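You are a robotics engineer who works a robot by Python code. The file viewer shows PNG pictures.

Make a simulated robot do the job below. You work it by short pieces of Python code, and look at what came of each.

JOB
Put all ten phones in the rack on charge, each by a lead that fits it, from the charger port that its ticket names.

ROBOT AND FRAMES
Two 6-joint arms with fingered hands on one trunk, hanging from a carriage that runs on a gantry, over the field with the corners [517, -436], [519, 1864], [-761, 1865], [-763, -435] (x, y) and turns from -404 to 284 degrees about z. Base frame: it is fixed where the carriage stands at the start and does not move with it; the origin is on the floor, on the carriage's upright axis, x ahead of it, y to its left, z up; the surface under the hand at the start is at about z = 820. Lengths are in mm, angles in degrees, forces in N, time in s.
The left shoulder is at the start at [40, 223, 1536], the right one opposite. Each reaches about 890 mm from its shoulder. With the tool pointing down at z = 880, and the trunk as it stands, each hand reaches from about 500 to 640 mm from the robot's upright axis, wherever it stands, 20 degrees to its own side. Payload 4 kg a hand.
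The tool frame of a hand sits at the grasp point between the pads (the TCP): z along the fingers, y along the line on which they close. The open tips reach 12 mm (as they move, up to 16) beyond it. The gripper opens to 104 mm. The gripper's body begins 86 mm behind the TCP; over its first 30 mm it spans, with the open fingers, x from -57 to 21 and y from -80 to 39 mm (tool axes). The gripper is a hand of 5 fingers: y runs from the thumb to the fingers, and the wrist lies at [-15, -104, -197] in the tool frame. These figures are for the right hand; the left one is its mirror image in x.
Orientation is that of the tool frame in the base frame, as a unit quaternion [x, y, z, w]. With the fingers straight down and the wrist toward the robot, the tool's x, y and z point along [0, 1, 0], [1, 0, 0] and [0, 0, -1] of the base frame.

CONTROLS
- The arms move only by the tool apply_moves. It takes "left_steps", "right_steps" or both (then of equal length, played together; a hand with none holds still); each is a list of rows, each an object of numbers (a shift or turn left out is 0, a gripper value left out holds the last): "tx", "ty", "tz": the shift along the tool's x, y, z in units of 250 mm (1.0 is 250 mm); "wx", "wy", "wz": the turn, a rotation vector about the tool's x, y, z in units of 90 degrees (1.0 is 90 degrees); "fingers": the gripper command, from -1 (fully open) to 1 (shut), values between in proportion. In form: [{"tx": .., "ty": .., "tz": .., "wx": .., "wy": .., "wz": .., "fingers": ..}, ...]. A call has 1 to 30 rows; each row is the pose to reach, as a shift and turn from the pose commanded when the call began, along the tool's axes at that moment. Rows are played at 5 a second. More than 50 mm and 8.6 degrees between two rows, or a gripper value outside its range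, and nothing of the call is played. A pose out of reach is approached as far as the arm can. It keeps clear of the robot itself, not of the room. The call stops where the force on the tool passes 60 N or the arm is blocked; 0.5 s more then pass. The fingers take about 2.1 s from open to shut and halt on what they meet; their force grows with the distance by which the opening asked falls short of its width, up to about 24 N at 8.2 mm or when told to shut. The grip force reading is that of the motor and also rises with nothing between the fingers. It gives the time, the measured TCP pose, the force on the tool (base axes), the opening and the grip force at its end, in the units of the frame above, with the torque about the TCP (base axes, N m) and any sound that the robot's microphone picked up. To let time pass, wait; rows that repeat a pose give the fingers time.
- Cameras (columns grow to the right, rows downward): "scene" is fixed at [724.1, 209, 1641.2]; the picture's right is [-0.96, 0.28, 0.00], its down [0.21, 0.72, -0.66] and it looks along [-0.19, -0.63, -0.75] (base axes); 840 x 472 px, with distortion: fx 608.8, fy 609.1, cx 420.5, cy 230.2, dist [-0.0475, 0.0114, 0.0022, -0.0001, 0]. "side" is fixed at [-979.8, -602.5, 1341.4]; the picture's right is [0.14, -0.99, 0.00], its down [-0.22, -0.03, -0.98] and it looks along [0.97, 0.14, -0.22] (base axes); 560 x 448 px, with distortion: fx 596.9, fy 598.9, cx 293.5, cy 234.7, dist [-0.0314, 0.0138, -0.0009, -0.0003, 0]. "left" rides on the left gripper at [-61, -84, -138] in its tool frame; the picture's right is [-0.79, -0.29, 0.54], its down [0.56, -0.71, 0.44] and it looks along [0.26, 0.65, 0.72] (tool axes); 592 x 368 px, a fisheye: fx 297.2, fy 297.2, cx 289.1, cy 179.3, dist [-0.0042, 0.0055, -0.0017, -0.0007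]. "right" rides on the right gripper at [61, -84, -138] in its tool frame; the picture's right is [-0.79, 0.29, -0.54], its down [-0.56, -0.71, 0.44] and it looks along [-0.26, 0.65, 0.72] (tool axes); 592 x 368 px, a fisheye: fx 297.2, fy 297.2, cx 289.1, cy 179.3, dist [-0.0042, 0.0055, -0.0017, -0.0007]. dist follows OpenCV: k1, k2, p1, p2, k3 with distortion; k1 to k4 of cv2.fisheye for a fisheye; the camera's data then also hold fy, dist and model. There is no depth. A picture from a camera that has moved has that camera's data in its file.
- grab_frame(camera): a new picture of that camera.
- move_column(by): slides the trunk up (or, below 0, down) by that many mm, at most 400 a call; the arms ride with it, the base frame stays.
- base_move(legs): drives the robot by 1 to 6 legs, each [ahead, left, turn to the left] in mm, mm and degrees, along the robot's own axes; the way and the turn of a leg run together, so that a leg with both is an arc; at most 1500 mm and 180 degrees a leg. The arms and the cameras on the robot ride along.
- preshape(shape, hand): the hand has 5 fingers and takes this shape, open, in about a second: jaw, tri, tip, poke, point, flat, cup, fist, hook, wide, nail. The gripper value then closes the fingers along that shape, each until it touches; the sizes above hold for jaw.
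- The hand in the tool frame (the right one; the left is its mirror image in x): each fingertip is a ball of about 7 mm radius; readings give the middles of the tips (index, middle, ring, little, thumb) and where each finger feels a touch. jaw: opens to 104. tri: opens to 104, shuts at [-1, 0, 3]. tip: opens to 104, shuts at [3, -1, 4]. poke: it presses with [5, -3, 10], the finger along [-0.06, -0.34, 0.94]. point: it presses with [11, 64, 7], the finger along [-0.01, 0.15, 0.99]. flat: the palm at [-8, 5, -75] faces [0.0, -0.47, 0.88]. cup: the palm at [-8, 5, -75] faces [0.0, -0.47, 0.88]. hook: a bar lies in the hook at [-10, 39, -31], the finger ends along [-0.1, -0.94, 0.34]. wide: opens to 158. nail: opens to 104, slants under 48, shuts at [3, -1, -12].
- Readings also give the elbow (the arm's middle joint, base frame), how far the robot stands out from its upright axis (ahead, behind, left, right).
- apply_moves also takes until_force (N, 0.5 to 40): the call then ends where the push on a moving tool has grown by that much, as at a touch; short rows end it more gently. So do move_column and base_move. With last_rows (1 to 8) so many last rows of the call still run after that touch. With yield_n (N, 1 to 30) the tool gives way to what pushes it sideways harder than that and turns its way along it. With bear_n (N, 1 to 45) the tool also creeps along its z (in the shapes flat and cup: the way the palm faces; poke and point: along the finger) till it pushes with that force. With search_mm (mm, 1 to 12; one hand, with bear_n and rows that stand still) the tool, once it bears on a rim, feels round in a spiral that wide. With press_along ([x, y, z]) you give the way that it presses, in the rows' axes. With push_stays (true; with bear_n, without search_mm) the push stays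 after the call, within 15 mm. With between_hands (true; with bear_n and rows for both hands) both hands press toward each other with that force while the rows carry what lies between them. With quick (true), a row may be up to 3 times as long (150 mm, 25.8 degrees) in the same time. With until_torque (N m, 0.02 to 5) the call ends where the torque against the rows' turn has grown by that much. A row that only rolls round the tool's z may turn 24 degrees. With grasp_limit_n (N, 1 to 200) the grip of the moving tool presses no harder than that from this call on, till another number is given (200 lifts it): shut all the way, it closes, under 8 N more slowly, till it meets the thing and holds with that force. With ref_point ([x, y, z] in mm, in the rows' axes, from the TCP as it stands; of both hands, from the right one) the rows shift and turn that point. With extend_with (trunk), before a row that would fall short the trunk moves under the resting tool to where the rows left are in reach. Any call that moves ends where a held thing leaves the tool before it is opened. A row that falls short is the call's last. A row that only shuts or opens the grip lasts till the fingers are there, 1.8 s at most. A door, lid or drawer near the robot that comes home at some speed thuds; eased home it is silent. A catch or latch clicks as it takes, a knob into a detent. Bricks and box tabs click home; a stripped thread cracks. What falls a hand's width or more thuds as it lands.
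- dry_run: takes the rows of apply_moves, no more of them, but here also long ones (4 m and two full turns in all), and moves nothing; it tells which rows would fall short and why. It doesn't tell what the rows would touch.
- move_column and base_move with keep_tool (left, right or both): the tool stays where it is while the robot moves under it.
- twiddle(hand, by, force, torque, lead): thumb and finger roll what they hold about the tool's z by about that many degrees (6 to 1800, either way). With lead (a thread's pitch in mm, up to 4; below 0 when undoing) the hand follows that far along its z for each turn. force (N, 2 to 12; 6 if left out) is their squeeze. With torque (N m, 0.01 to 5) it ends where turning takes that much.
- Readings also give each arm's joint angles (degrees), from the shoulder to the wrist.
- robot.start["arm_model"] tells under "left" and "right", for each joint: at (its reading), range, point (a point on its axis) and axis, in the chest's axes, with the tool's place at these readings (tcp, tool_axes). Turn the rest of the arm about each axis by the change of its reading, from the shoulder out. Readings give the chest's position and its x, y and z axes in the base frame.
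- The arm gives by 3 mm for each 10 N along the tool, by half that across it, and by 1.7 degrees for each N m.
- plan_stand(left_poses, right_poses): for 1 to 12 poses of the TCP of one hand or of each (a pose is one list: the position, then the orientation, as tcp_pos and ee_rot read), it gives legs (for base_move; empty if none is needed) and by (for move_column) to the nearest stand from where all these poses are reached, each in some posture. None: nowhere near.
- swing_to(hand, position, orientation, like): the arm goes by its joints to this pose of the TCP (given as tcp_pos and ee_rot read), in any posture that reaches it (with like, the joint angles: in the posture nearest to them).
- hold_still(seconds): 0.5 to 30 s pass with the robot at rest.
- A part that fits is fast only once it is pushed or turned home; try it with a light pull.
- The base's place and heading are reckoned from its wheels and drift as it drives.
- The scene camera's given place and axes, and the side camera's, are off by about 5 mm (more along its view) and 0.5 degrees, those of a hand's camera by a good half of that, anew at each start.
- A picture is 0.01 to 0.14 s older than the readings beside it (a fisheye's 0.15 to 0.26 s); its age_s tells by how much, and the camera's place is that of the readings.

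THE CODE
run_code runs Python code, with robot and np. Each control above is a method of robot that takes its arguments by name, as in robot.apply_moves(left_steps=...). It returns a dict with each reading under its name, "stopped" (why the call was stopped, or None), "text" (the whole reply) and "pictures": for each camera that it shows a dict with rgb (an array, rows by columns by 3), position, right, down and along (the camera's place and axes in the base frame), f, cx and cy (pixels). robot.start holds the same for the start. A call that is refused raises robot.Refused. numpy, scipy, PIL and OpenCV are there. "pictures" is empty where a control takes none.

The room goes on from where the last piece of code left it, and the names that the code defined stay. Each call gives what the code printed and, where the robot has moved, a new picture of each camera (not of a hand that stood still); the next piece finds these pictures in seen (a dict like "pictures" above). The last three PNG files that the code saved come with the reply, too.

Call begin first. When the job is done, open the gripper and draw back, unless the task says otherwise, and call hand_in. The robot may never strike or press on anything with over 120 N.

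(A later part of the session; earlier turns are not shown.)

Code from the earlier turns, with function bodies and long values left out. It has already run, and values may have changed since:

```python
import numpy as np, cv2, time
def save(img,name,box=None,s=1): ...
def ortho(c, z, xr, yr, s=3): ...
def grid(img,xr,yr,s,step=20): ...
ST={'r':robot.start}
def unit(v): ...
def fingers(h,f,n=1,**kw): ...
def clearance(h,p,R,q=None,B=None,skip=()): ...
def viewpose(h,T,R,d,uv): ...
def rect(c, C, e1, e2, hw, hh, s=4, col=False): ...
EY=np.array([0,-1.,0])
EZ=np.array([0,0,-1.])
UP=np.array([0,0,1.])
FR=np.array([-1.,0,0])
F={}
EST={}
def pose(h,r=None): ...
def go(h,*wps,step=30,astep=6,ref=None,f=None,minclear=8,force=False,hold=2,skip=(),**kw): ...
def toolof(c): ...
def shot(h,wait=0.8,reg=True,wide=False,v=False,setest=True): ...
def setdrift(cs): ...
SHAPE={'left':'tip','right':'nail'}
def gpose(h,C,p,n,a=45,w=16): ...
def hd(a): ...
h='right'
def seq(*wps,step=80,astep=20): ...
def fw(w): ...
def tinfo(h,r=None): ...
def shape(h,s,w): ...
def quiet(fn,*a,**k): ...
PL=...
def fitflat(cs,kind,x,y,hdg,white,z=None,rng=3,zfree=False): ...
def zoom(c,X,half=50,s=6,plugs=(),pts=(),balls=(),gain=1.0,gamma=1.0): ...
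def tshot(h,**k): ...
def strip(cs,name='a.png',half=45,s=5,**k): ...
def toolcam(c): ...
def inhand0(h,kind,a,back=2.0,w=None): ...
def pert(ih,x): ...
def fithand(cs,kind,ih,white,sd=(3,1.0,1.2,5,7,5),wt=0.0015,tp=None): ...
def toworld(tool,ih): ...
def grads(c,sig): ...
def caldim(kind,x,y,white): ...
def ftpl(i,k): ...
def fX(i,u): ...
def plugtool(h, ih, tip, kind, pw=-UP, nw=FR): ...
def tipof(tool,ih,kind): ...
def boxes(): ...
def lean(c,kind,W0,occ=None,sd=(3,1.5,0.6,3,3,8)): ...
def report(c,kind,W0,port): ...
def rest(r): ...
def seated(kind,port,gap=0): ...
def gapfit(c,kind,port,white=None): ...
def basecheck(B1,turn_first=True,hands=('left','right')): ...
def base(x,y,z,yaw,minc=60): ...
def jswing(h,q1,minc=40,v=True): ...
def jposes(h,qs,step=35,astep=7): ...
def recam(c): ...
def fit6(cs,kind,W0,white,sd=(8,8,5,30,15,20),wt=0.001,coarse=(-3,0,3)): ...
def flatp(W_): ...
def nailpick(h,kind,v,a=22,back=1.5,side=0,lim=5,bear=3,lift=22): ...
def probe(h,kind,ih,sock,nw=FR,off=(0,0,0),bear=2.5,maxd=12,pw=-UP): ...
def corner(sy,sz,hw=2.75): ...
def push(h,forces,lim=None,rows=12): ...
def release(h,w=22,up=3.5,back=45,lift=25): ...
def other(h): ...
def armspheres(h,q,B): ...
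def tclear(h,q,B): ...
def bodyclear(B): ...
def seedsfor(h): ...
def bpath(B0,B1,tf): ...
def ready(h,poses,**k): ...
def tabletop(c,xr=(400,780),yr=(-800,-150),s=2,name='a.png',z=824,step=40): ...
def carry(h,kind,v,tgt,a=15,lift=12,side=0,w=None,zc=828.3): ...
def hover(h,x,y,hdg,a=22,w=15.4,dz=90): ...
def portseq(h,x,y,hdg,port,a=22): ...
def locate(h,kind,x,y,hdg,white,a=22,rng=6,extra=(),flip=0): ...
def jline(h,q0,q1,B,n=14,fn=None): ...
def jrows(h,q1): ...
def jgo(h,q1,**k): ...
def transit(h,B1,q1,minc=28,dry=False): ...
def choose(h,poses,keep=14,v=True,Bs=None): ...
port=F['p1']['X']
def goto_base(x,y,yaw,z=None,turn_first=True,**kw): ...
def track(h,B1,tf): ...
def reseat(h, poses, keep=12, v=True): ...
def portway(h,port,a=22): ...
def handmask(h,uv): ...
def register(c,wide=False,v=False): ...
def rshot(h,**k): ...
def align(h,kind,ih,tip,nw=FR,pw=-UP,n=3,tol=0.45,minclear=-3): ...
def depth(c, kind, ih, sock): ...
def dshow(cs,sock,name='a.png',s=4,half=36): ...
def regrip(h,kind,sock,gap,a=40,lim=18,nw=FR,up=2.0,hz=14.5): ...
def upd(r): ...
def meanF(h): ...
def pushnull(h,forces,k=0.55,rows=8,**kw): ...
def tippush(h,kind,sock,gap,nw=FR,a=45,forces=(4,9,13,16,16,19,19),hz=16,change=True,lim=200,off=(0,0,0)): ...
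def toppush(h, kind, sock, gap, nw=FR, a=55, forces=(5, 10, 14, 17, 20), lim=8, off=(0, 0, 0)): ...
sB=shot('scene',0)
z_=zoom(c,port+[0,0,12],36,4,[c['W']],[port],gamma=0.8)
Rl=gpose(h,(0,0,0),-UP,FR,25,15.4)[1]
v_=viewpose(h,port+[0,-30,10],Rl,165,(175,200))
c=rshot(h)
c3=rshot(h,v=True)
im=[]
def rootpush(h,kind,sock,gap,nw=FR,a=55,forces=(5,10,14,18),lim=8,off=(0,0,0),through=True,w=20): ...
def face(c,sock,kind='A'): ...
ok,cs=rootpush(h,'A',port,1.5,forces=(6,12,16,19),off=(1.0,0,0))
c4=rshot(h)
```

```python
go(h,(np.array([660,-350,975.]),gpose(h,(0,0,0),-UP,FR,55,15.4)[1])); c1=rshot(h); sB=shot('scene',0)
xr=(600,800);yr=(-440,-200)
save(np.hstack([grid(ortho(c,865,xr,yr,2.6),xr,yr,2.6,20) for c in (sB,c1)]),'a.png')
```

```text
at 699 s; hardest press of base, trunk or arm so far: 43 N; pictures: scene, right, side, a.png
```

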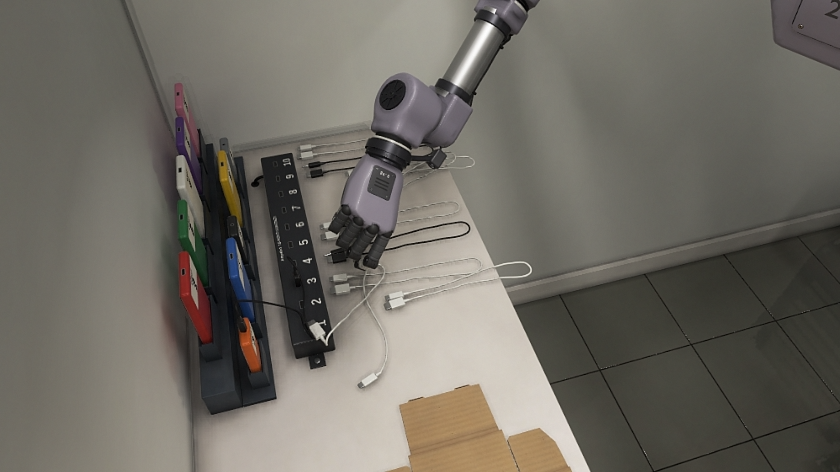

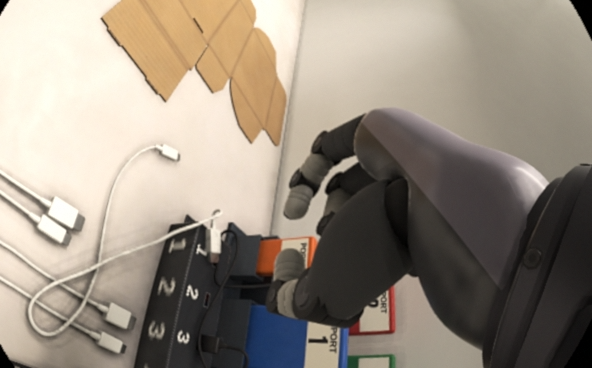

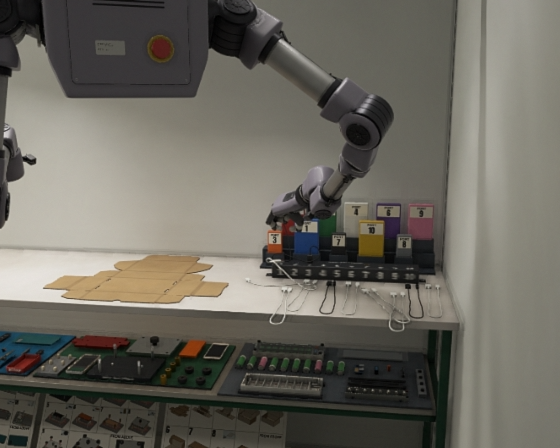

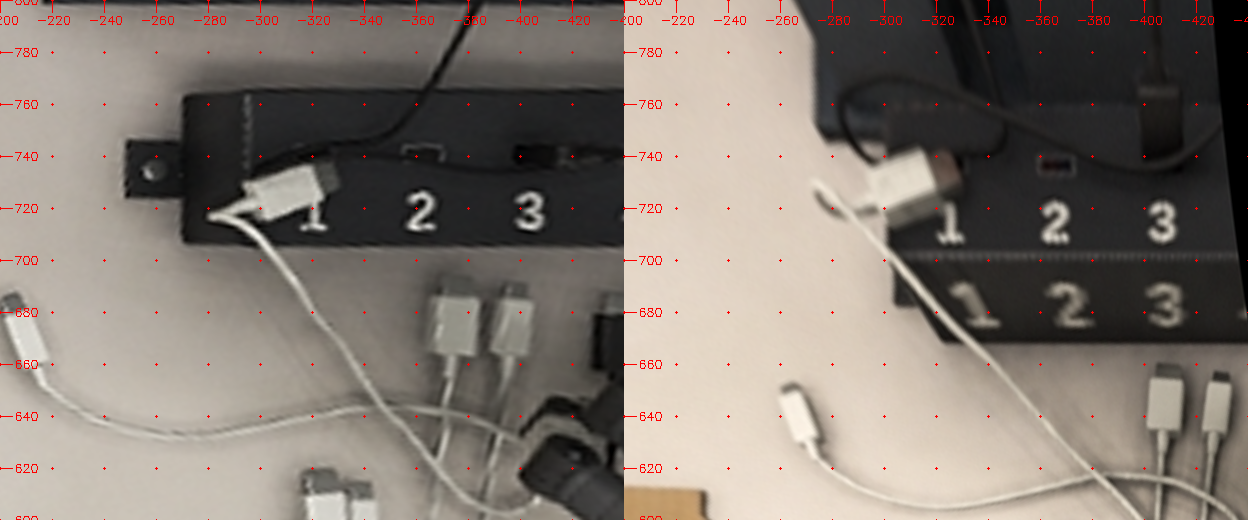

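```python
Wp=fit6([c1,sB],'A',(np.array([726,-309,865.5]),hd(-70),UP),True,sd=(6,6,2,12,8,15))
def release(h,w=22,up=3.5,back=45,lift=25):
    EST[h]=None; p,R=pose(h); go(h,(p+[0,0,up],R),step=1.5,minclear=-14)
    for k in range(3):
        fingers(h,fw(w),3); t=np.array(ST['r'][h+'_fingertips'])
        if t[0,1]-t[4,1]>w+10.5: break
    else: tinfo(h); raise RuntimeError('fingers did not open')
    tinfo(h); p,R=pose(h); d=unit([R[0,2],R[1,2],0])
    r=go(h,(p-d*22+[0,0,5],R),step=4,minclear=-14,until_force=4)
    if r['stopped']: raise RuntimeError('caught on the way back')
    go(h,(p-d*back+[0,0,lift],R),step=8,minclear=-14)
hp=np.degrees(np.arctan2(Wp[1][1],Wp[1][0])); zc=861.6+12.4
g=gpose(h,(Wp[0][0],Wp[0][1],zc),hd(hp+180),UP,0,15.4); g2=gpose(h,(655,-272,832),hd(180),UP,0,15.4)
top=(np.array([660,-320,990.]),g[1]); s1=seq(top,(g[0]+[0,0,60],g[1]),g,(g[0]+[-50,20,20],g[1]),(g2[0]+[0,0,30],g2[1]),g2); print([clearance(h,*s)[:2] for s in s1])
ready(h,s1); go(h,(g[0]+[0,0,60],g[1])); fingers(h,fw(23),2); go(h,(g[0]+[0,0,22],g[1]),step=10); c2=rshot(h,v=True)
Wq=fit6([c1,sB,c2],'A',Wp,True,sd=(6,6,2,12,8,15))
save(np.hstack([zoom(c,Wq[0],hf,s,[('A',*Wq)],gamma=0.7) for c,hf,s in ((c1,40,5),(c2,67,3),(sB,25,8))][::2]+[zoom(c2,Wq[0],50,4,[('A',*Wq)],gamma=0.7)]),'a.png')
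```

```text
fit A C [ 726.61 -307.7   867.92] hdg -71.5 pitch -1.0 roll -22.2 score 0.457
[(122.3, 'blue'), (81.4, 'blue'), (41.3, 'orange'), (13.6, 'charger'), (37.0, 'charger'), (35.3, 'charger'), (35.7, 'charger'), (31.6, 'charger'), (31.0, 'charger'), (7.7, 'charger')]
stand 28 [ 151.41 -118.01 1491.6    29.65] margin 28 clear 181 q5 35 [-30  31 116  -1 -54  47] [ -4  27  72  68 -54 -76]
transit via 6 clear [122.  49.] cap [80. 49.]
reg n 9 rms 0.06 shift [ 1.35  1.5  -0.94] [-0.01 -0.06  0.15]
fit A C [ 726.61 -307.9   867.97] hdg -69.8 pitch -1.7 roll -23.2 score 0.393
at 710 s; hardest press of base, trunk or arm so far: 43 N; pictures: scene, right, side, a.png
```

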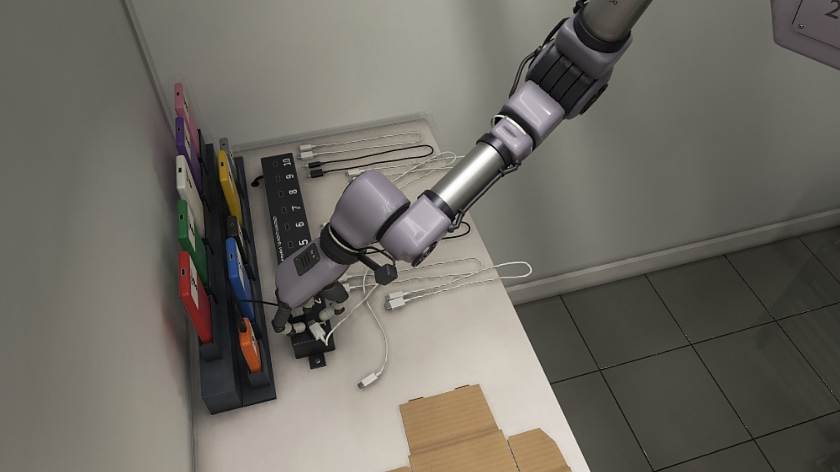

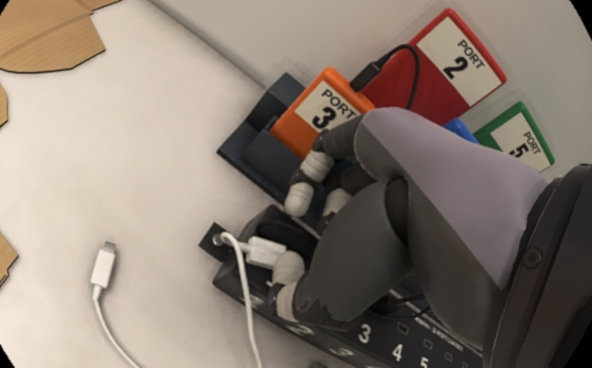

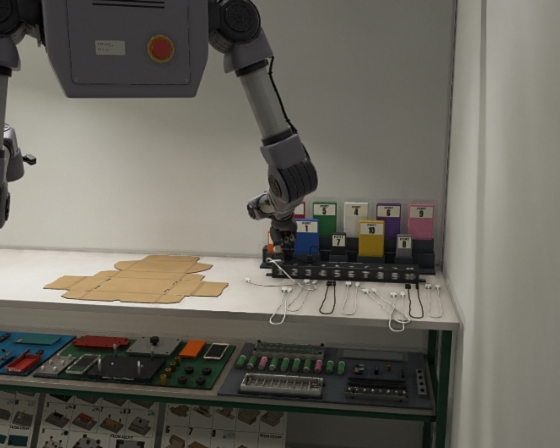

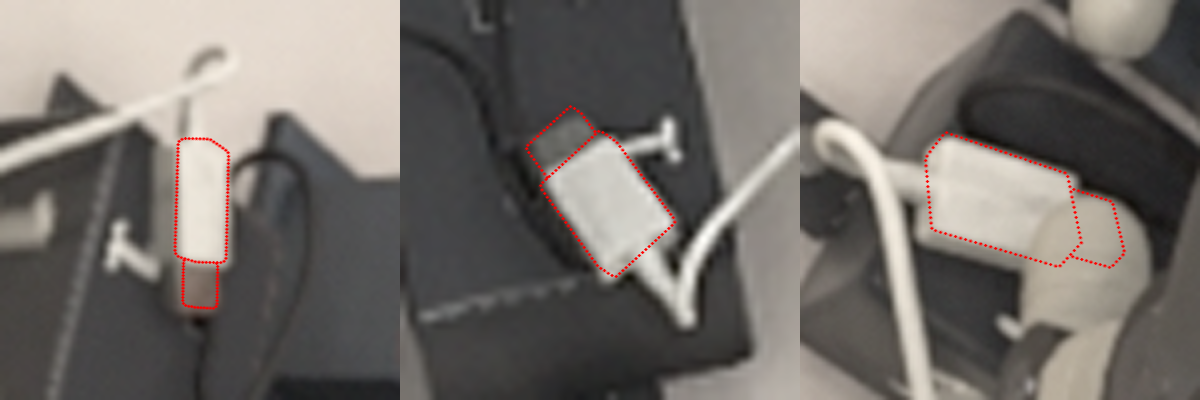

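```python
v,sc=fitflat([c1,c2,sB],'A',726,-308,-70,None,z=865.3,rng=1.5); print(v,sc)
g=gpose(h,(v[0],v[1],861.6+12.0),hd(v[2]+180),UP,0,15.4)
go(h,(g[0]+[0,0,10],g[1]),step=5,minclear=-3); c=rshot(h); go(h,(g[0]+[0,0,9],g[1]),minclear=-3)
r=quiet(go,h,g,step=1.5,until_force=2,minclear=-6); ca=rshot(h); tinfo(h); print(ca['tips'])
fingers(h,1.0,4,grasp_limit_n=5); cb=rshot(h); tinfo(h)
p,R=pose(h); go(h,(p+[-4,0,14],R),step=4,minclear=-6); cc=rshot(h); tinfo(h); strip([ca,cb,cc],half=50,s=3,gamma=0.7)
```

```text
[ 726.48 -308.4   -69.54] 0.39923646926943407
r w 22.4 g 0.0 F [-0.35, -0.11, -0.21] I [8.1, 18.1, -12.2] T [-0.4, -20.1, -12.8] touch None [] 
[array([ 744.05, -302.46,  872.37]), array([ 707.3 , -315.91,  871.96])]
r w 11.7 g 4.9 F [0.24, -0.33, 0.63] I [6.3, 10.9, -12.7] T [-0.9, -15.3, -12.8] touch [[3.9, 7.3, -8.4], None, None, None, [1.9, -9.3, -8.5]] [] 
r w 11.0 g 5.3 F [0.11, -0.15, 0.0] I [6.3, 10.9, -12.7] T [1.2, -14.1, -12.9] touch [[3.8, 7.0, -6.0], None, None, None, [1.5, -8.9, -5.9]] []
at 720 s; hardest press of base, trunk or arm so far: 43 N; pictures: scene, right, side, a.png
```

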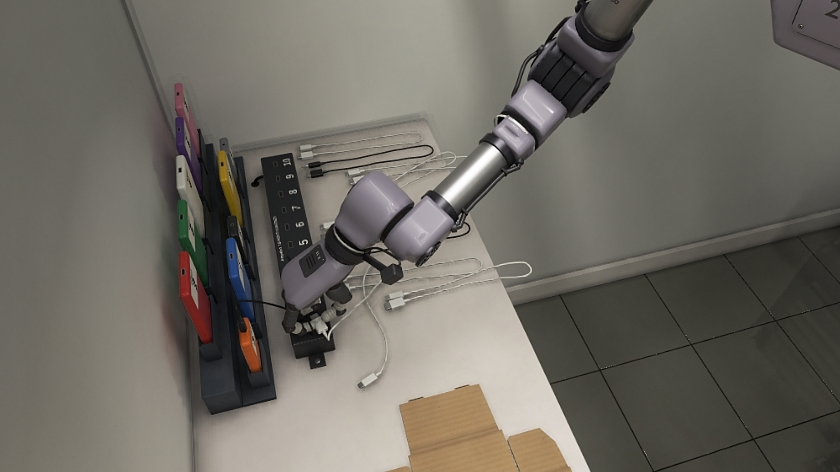

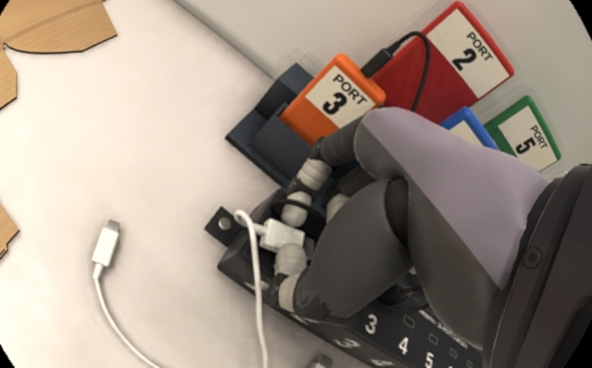

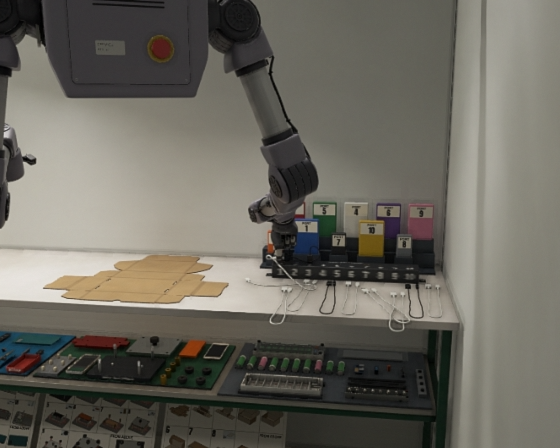

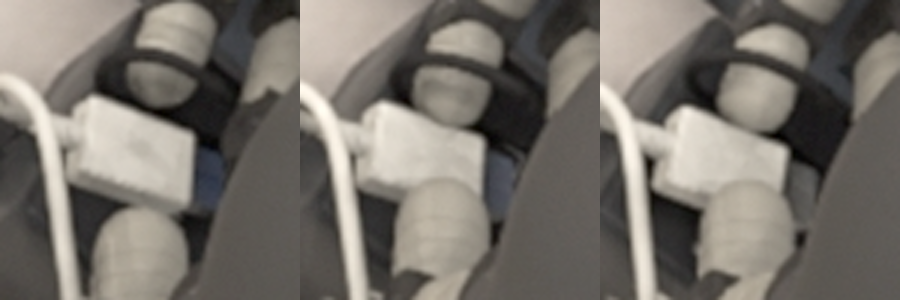

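```python
p,R=pose(h); go(h,(p+[-7,2,-4],R),step=3,minclear=-8); p,R=pose(h)
quiet(go,h,(p+[0,0,-12],R),step=1.5,until_force=1.2,minclear=-8); ca=rshot(h); tinfo(h)
fingers(h,fw(30),2); fingers(h,fw(46),2); p,R=pose(h); go(h,(p+R[:,1]*6+[0,0,4],R),step=3,minclear=-8); cb=rshot(h); tinfo(h)
p,R=pose(h); r=go(h,(p+R[:,1]*4+[0,0,22],R),step=3,minclear=-8,until_force=2); cc=rshot(h); tinfo(h); strip([ca,cb,cc],half=70,s=3,gamma=0.6)
```

```text
r w 11.1 g 5.9 F [-0.16, -0.03, 0.29] I [6.3, 10.9, -12.7] T [1.2, -14.1, -12.9] touch [[2.9, 6.9, -6.8], None, None, None, [0.6, -8.4, -7.2]] [] 
r w 43.8 g 0.2 F [-0.29, 0.12, -0.28] I [10.1, 29.3, -12.3] T [-0.3, -30.8, -12.8] touch None [] 
r w 43.8 g 0.1 F [0.01, -0.22, -0.03] I [10.1, 29.3, -12.3] T [-0.3, -30.8, -12.8] touch None []
at 731 s; hardest press of base, trunk or arm so far: 43 N; pictures: scene, right, side, a.png
```

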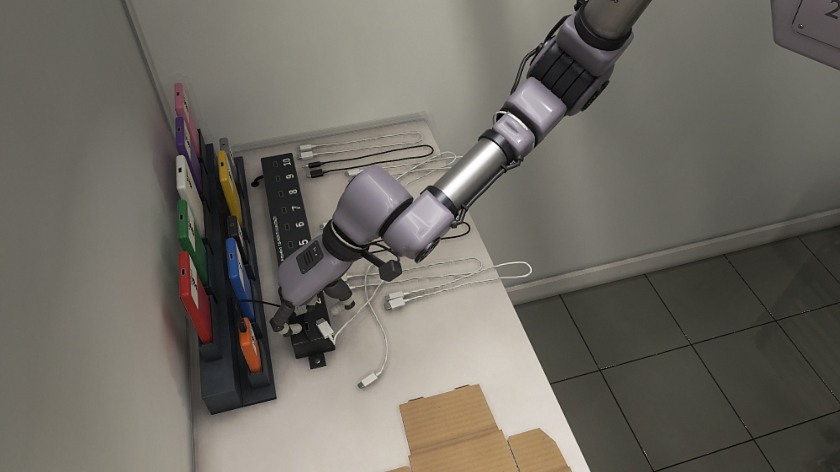

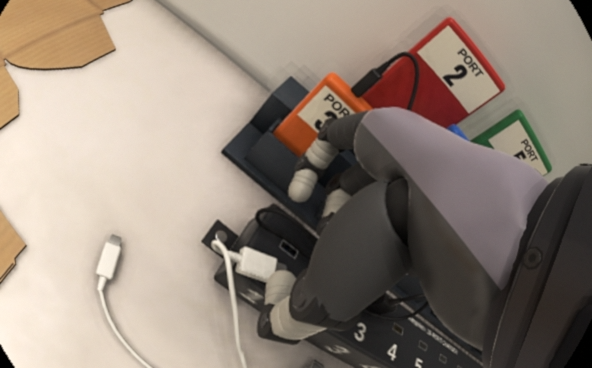

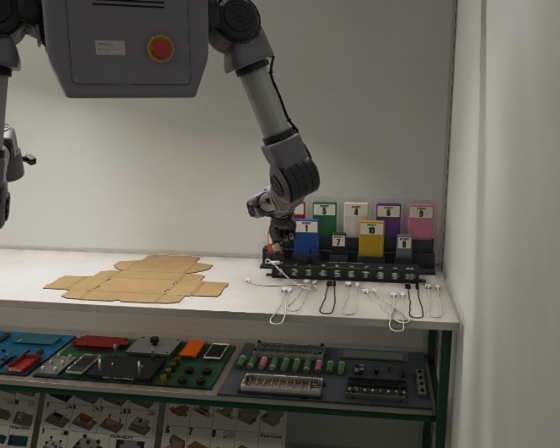

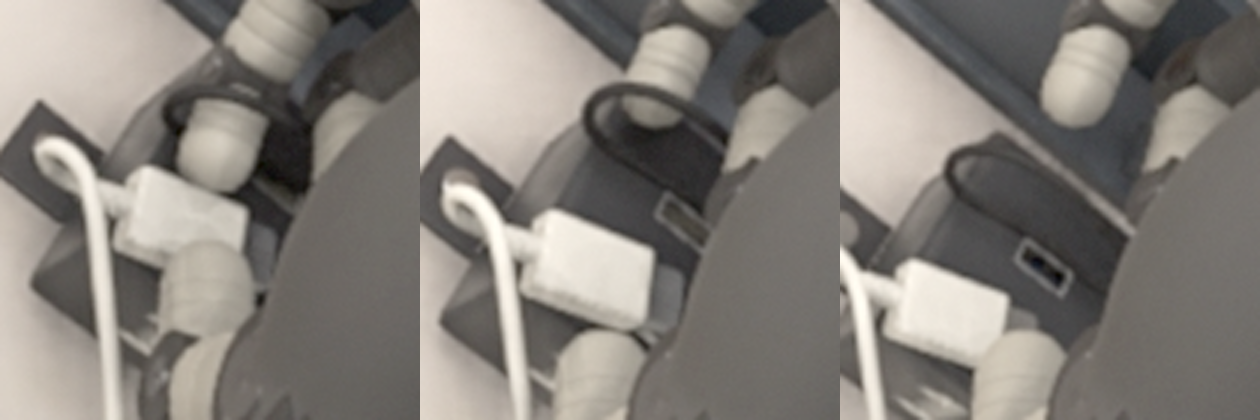

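```python
sB=shot('scene',0); v,sc=fitflat([cc,sB],'A',718,-307,-70,None,z=865.3,rng=4.5); print(v,sc)
fingers(h,fw(20),2)
g=gpose(h,np.array([v[0],v[1],861.6+11.0])-0.8*hd(v[2]+90),hd(v[2]+180),UP,0,15.4)
go(h,(g[0]+[-6,-2,25],g[1]),step=8,minclear=-3); c=rshot(h); go(h,(g[0]+[0,0,11],g[1]),step=5,minclear=-3); c=rshot(h); go(h,(g[0]+[0,0,10],g[1]),minclear=-3)
r=quiet(go,h,g,step=1.5,until_force=2,minclear=-6); ca=rshot(h); tinfo(h); print(ca['tips'])
fingers(h,1.0,4,grasp_limit_n=5); cb=rshot(h); tinfo(h)
p,R=pose(h); go(h,(p+[-10,0,10],R),step=4,minclear=-6); cc=rshot(h); tinfo(h); strip([ca,cb,cc],half=55,s=3,gamma=0.6)
```

```text
[ 713.99 -307.16  -72.49] 0.43026925091723983
r w 20.4 g 0.1 F [0.05, 0.27, 0.35] I [6.9, 15.8, -12.0] T [0.2, -17.9, -13.7] touch None [] 
[array([ 730.16, -303.58,  871.31]), array([ 697.07, -312.96,  872.02])]
r w 12.0 g 4.9 F [-0.04, 0.14, 0.26] I [6.5, 11.2, -11.8] T [-0.2, -15.2, -13.1] touch [[4.7, 6.4, -10.2], None, None, None, [2.0, -10.6, -10.9]] [] 
r w 12.0 g 5.0 F [0.03, -0.17, 0.01] I [6.5, 11.2, -11.8] T [-0.2, -15.2, -13.1] touch [[5.6, 5.8, -10.2], None, None, None, [1.6, -9.8, -10.7]] []
at 745 s; hardest press of base, trunk or arm so far: 43 N; pictures: scene, right, side, a.png
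```

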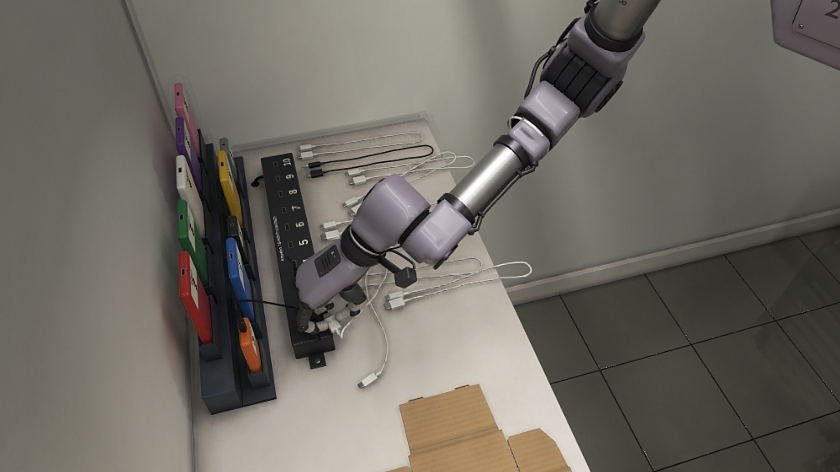

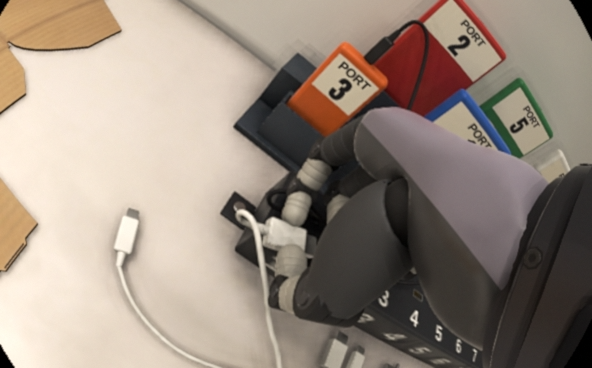

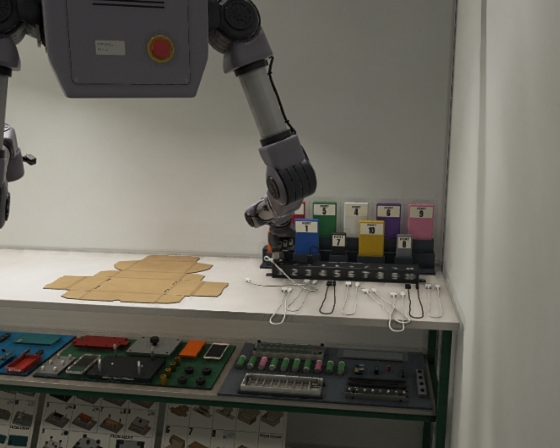

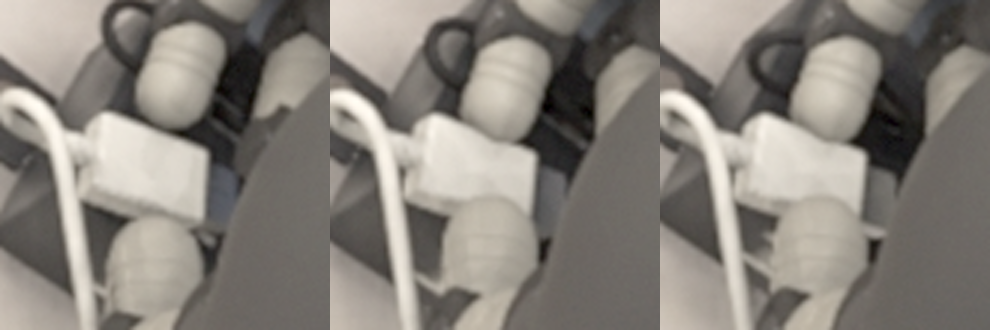

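```python
p,R=pose(h); w1=gpose(h,(650,-290,890),hd(80),UP,0,15.4); w2=gpose(h,(590,-280,850),hd(15),UP,0,15.4); w3=gpose(h,(590,-280,829),hd(15),UP,0,15.4)
reseat(h,seq((p,R),w1,w2,w3)[1:])
go(h,w1,w2,step=12,astep=4,minclear=0); c=rshot(h); quiet(go,h,w3,step=2,until_force=1.5,minclear=-9); EST[h]=None; tinfo(h)
fingers(h,fw(23),2); p,R=pose(h); go(h,(p+[0,0,25],R),step=6,minclear=-9); go(h,(p+[0,-30,140],R)); sB=shot('scene',0)
tabletop(sB,(480,780),(-470,-170),2.2)
```

```text
stay 20
r w 12.0 g 5.3 F [0.05, 0.08, 1.04] I [6.5, 11.2, -11.8] T [-0.4, -15.0, -14.2] touch [[5.3, 6.1, -10.8], None, None, None, [1.2, -10.8, -10.8]] [] stopped in row 12 (right hand): the force on the tool changed by as much as was asked; the commanded pose now lies on the row's line, as far along as the tool got
at 758 s; hardest press of base, trunk or arm so far: 43 N; pictures: scene, right, side, a.png
```

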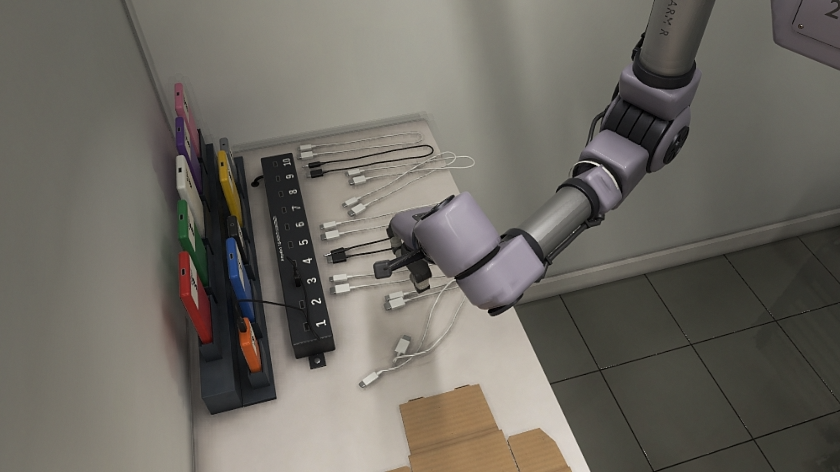

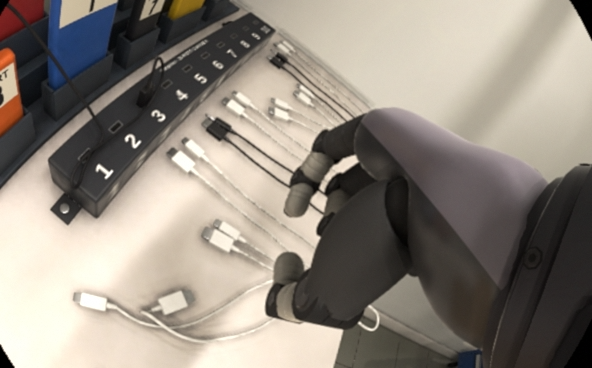

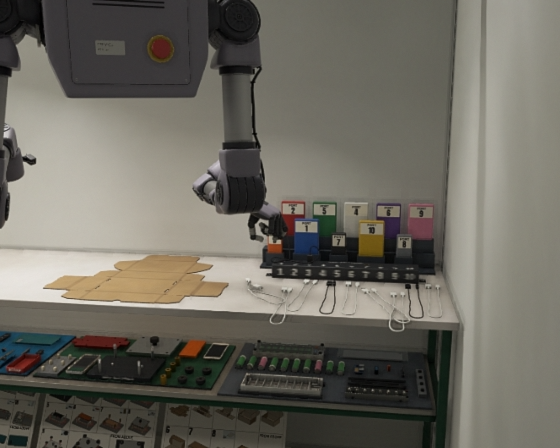

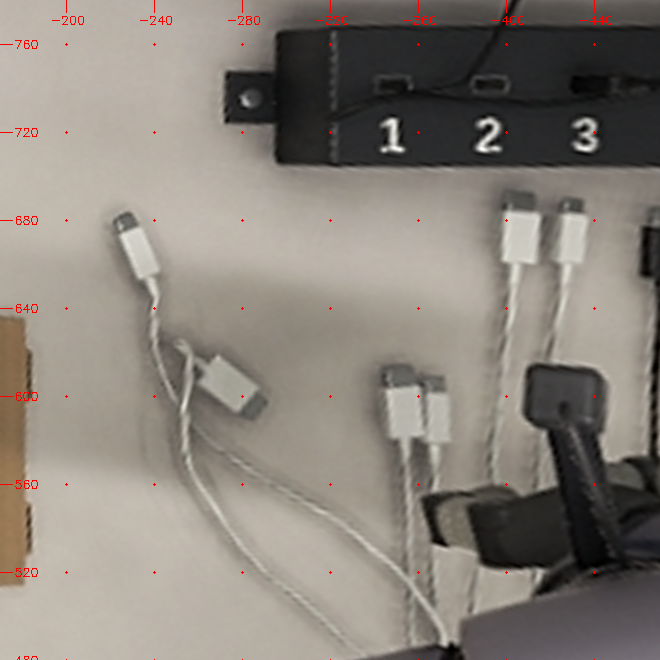

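```python
v,sc=fitflat([sB],'A',604,-273,232,True,rng=4.5); print(v)
def portseq2(h,x,y,hdg,port,a=22):
    hv,g=hover(h,x,y,hdg,a,dz=110); i1=gpose(h,port+[-55,0,75],-UP,FR,a,15.4); i2=gpose(h,port+[0,0,14],-UP,FR,a,15.4)
    up=(g[0]+[0,0,70],g[1]); r1=gpose(h,port+[-60,0,85],-UP,FR,55,15.4); r2=gpose(h,port+[0,0,32],-UP,FR,55,15.4)
    return seq(hv,g,up,i1,i2,i1,r1,r2)
s2=portseq2(h,*v,port); print(min(clearance(h,*s) for s in s2[:5]))
c=ready(h,s2)
v,c=locate(h,'A',*v,True,rng=3,extra=[sB]); save(zoom(c,c['W'][1],60,4,[c['W']]),'b.png')
```

```text
[ 605.62 -273.1   230.62]
(8.4, 'table', 10)
stand 15 [ 200. -120. 1540.   40.] margin 15 clear 99 q5 14 [  -4   34   59 -114   91   74] [-25  29  59 -23  27   3]
transit via 3 clear [90.  6.] cap [80.  6.]
flat [ 604.05 -273.42  231.34] 0.288 n 0
at 775 s; hardest press of base, trunk or arm so far: 43 N; pictures: scene, right, left, side, b.png
```

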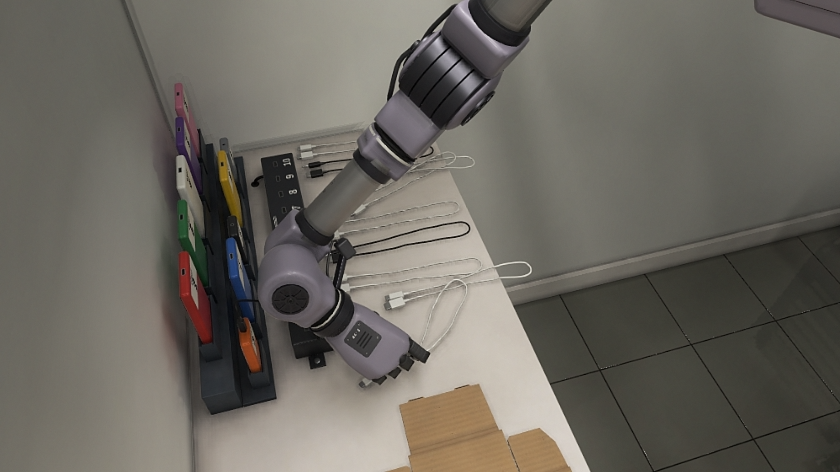

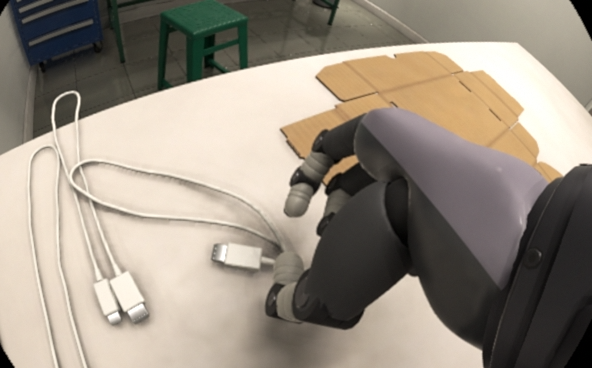

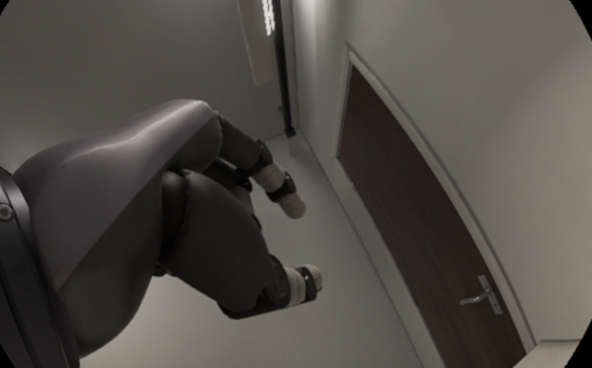

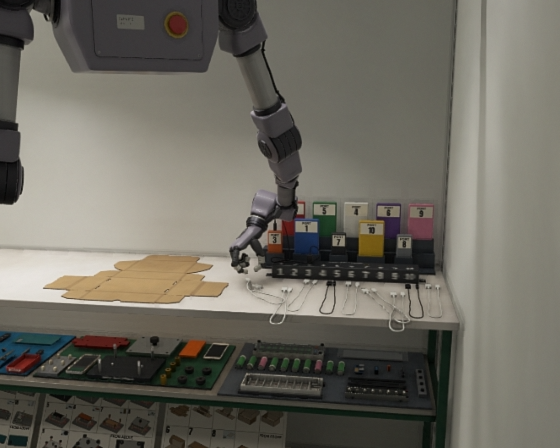

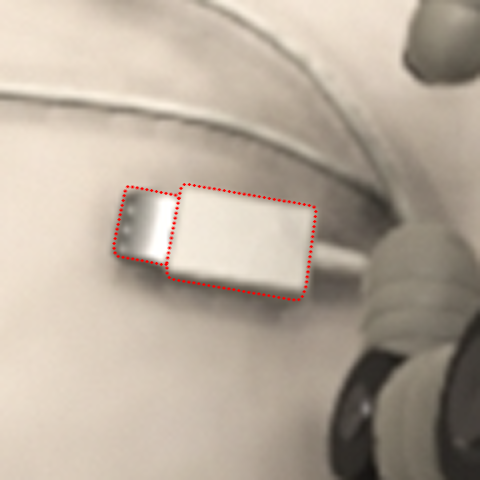

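```python
fingers(h,fw(21),2)
cs=nailpick(h,'A',v,a=22,back=1.5,side=1.8); strip(cs,half=50,s=3)
```

```text
r w 21.4 g 0.1 F [0.56, -0.16, 3.57] I [7.2, 17.1, -12.1] T [1.6, -18.7, -13.6] touch [None, None, None, None, [-3.8, -11.6, -5.9]] [] 
 tips [array([ 591.02, -260.53,  828.31]), array([ 618.  , -284.73,  829.61])] 0
r w 11.3 g 4.5 F [-0.42, 0.32, 2.99] I [7.3, 11.3, -11.3] T [0.9, -14.8, -13.9] touch [[6.1, 6.6, -12.6], None, None, None, [0.1, -8.1, -11.7]] [] 
r w 10.6 g 3.2 F [0.26, -0.11, -0.2] I [7.6, 11.3, -11.4] T [-0.2, -15.0, -13.0] touch [[5.4, 6.6, -10.9], None, None, None, [0.7, -10.4, -13.0]] []
at 788 s; hardest press of base, trunk or arm so far: 43 N; pictures: scene, right, side, a.png
```

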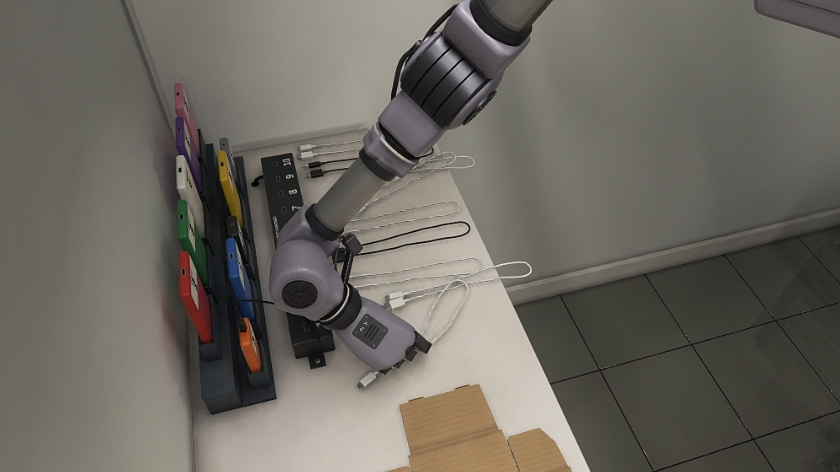

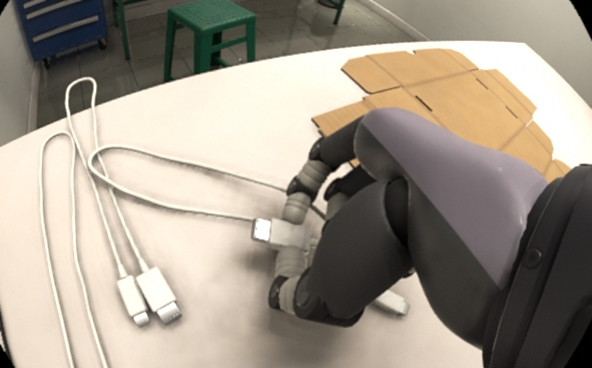

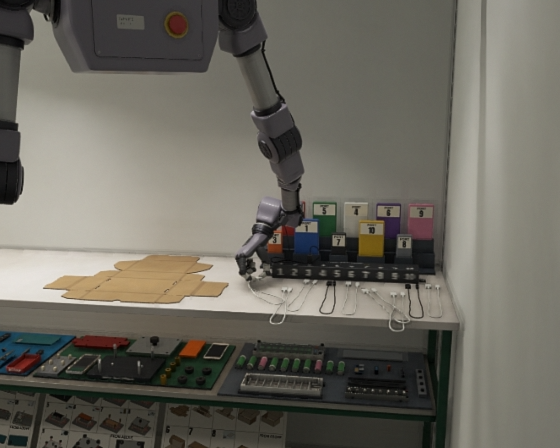

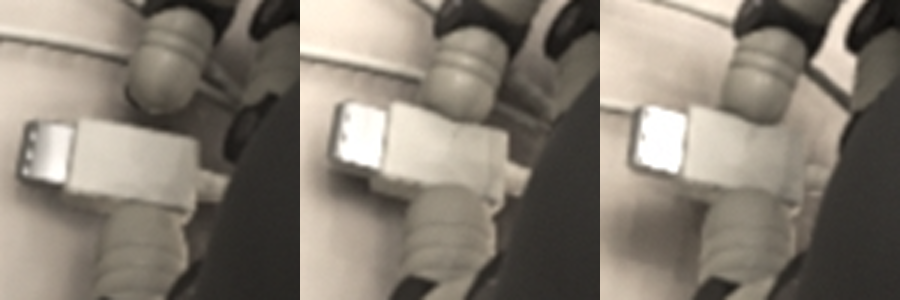

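```python
def toport(h,kind,white,sock,mids=(),a=22,nw=FR,lim=11,dx=-55,dz=60,back=1.5):
    fingers(h,1.0,3,grasp_limit_n=lim); sx=1 if h=='right' else -1
    ih0=pert(inhand0(h,kind,a,back),np.array([-0.5,sx*1.6,0.3 if kind=='A' else 2.3,0,0,0])); i1=plugtool(h,ih0,sock+dx*(-nw)+[0,0,dz],kind,nw=nw); cs=[]
    for m in mids: go(h,m,astep=5,step=20); cs.append(shot(h))
    go(h,i1,astep=5,step=20); c=rshot(h,wide=False); tinfo(h)
    if c['n']>=5: setdrift([c])
    go(h,plugtool(h,ih0,sock+30*nw+[0,0,22],kind,nw=nw),step=15,minclear=0); c2=rshot(h); cs=cs[-1:]+[c,c2]
    x,s_=fithand(cs[-2:],kind,ih0,white,sd=(3,0.7,1.8,4,6,4)); print('in hand',x,round(s_,3)); ih=pert(ih0,x)
    save(np.hstack([zoom(toolcam(c_),ih[0]+5*ih[1],36,4,[(kind,*ih)]) for c_ in cs]),'b.png'); return ih,ih0
def sweep(h,kind,ih,sock,over=20,z=1.4,nw=FR,start=28):
    align(h,kind,ih,sock+start*nw+[0,0,z+3],nw,n=1); align(h,kind,ih,sock+start*nw+[0,0,z],nw,n=2,tol=1)
    p,R=pose(h); r=go(h,(p-nw*(start+over),R),step=4,until_force=2.5,minclear=-6); c=rshot(h); print(' swept to',tipof(toolof(c),ih,kind)-sock)
    p,R=pose(h); go(h,(p+[0,0,2],R),minclear=-6); return c
p,R=pose(h); ih,ih0=toport(h,'A',True,port,mids=[(p+[10,0,55],R)])
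cw=sweep(h,'A',ih,port); ca=align(h,'A',ih,port+[0,0,3]); sB=shot('scene',0)
save(np.hstack([zoom(cw,port+[0,0,12],50,4,gamma=0.6),zoom(ca,port+[0,0,12],50,4,gamma=0.6),zoom(sB,port+[0,0,12],25,8,[('A',*toworld(toolof(ca),ih))],gamma=0.6)]),'a.png')
```

```text
r w 9.2 g 5.2 F [-0.11, -0.02, -0.32] I [7.1, 10.4, -11.4] T [-1.4, -14.9, -12.8] touch [[6.2, 5.8, -12.2], None, None, None, [1.5, -8.8, -13.0]] [] 
drift yaw 0.07 at work [1.64 0.7  0.  ]
in hand [-0.23 -0.49 -0.48 -0.37  0.38 -0.32] 0.205
 align err [ 0.67  0.79 -0.19] n 3 tries 1
 align err [-0.42  0.32 -0.1 ] n 3 tries 2
 swept to [18.07 -0.2  -0.19]
 align err [0.04 0.06 0.87] n 3 tries 2
at 812 s; hardest press of base, trunk or arm so far: 43 N; pictures: scene, right, side, b.png, a.png
```

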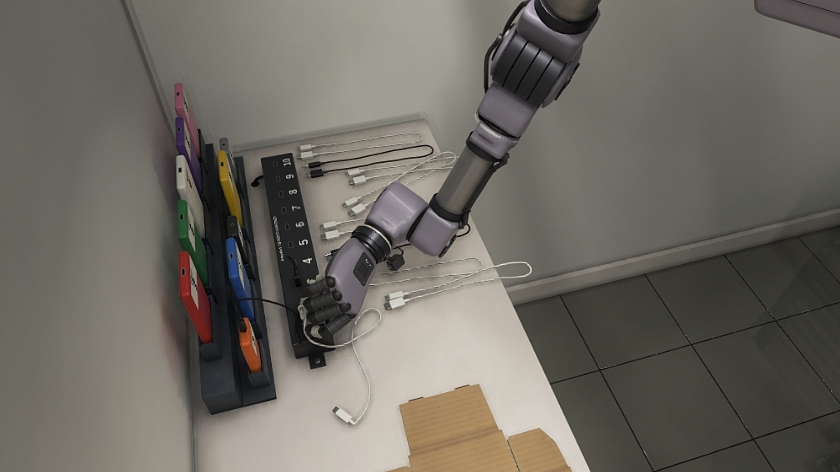

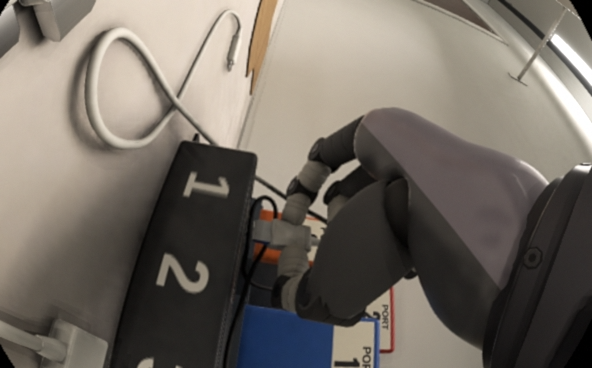

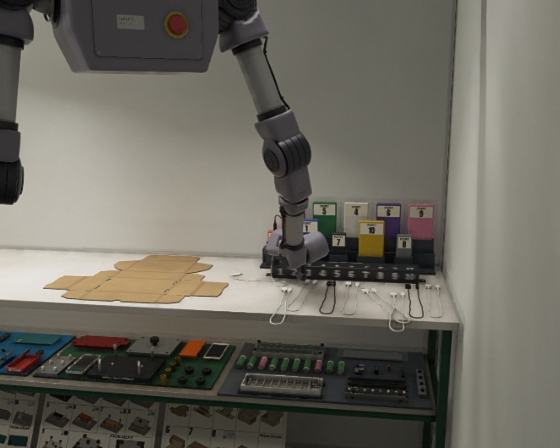

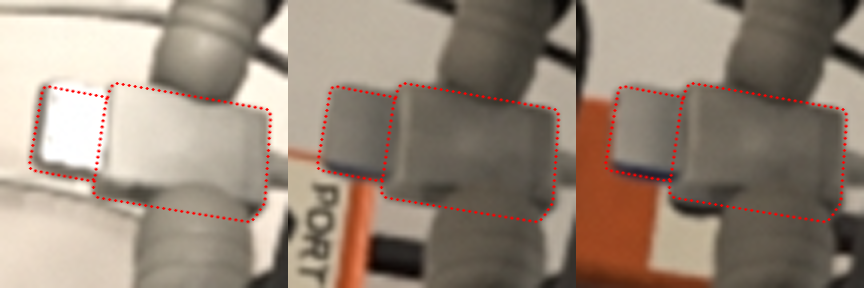

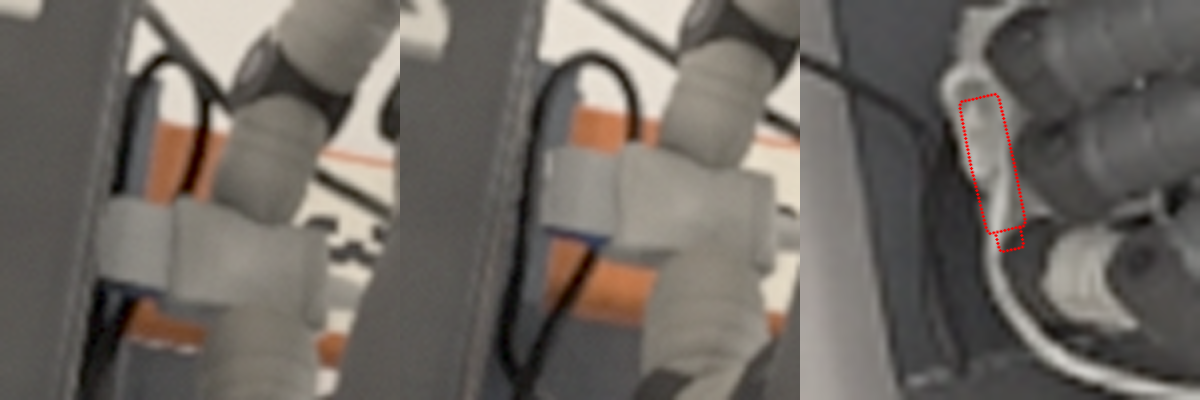

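```python
def start(h,kind,ih,sock,nw=FR,off=(0,0,0),forces=(4,7)):
    ca,cb,e=probe(h,kind,ih,sock,nw,off); t=depth(cb,kind,ih,sock); cs=[ca,cb]
    if t[2]<-1.0:
        pushnull(h,forces); cc=rshot(h); t=depth(cc,kind,ih,sock); cs.append(cc)
    ca['W']=(kind,*toworld(toolof(ca),ih)); dshow(cs,sock); return t
t=start(h,'A',ih,port)
```

```text
align err [-0.08  0.2  -0.18] n 3 tries 1
 probe [0 0 0] -> [-0.42  0.14 -0.77] n 3 []
r w 9.1 g 11.2 F [0.56, -0.19, 2.54] I [7.5, 10.7, -12.0] T [-1.4, -14.2, -12.8] touch [[6.4, 6.0, -11.8], None, None, None, [0.2, -9.0, -13.2]] [] 
  plug tip [-0.43  1.63 -0.38] slip [-0.37 -0.76 -2.02]
at 817 s; hardest press of base, trunk or arm so far: 43 N; pictures: scene, right, side, a.png
```

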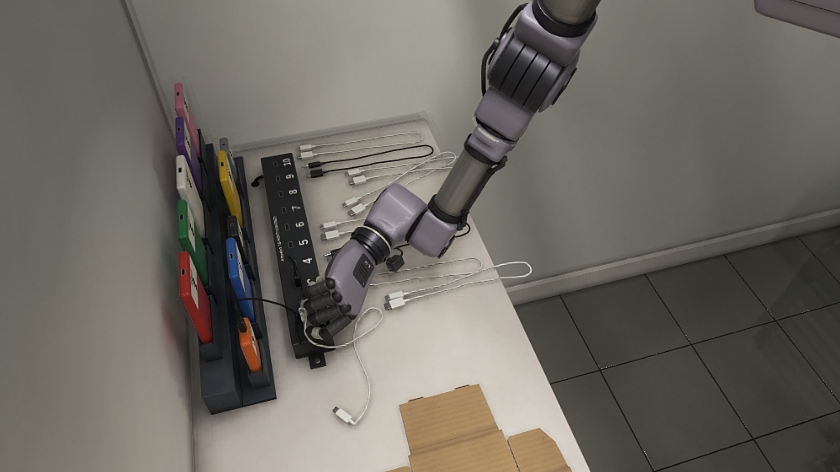

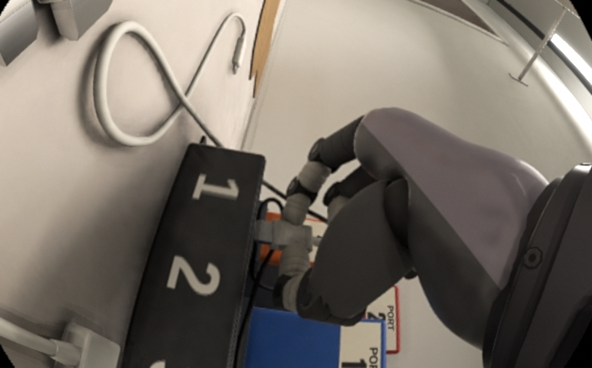

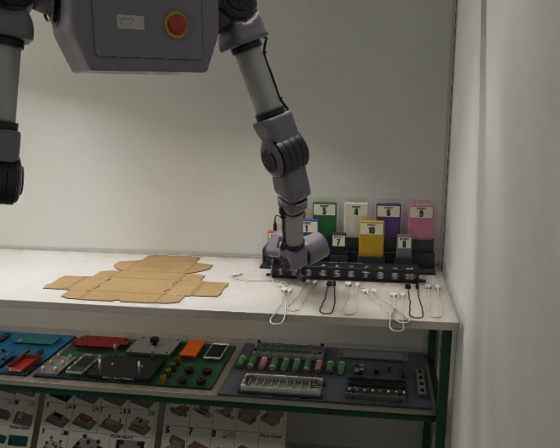

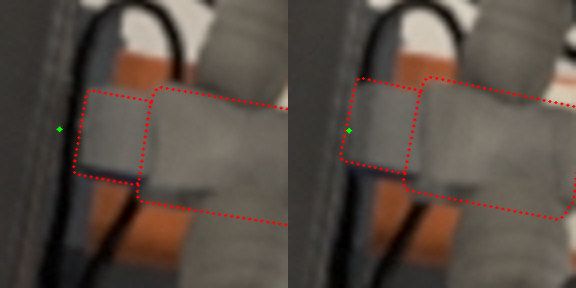

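```python
import inspect
EST[h]=None
p,R=pose(h); print(p,R)
go(h,(p+[0,0,4],R),step=2,minclear=-12)
c=rshot(h); cs_=shot('scene')
x,s_=fithand([c],'A',ih,True,sd=(2,0.7,1.2,3,4,3)); print(x,s_)
ih2=pert(ih,x)
W_=toworld(toolof(c),ih2); print('tip',tipof(toolof(c),ih2,'A')-port, W_[1],W_[2])
save(np.hstack([zoom(c,port+[0,0,10],36,8,[('A',*W_)]),zoom(c,port+[0,0,10],36,8)]),'a.png')
save(np.hstack([zoom(cs_,port+[0,0,10],36,8,[('A',*W_)]),zoom(cs_,port+[0,0,10],36,8)]),'b.png')
```

```text
[ 752.61 -320.89  881.8 ] [[-0.39  0.05  0.92]
 [ 0.22  0.98  0.03]
 [-0.9   0.21 -0.39]]
[ 0.21 -0.13 -0.26  1.38 -1.75 -2.15] 0.17817759169497807
tip [-0.75  1.41  3.36] [-0.04  0.04 -1.  ] [-1.    0.02  0.04]
at 819 s; hardest press of base, trunk or arm so far: 43 N; pictures: scene, right, side, a.png, b.png
```

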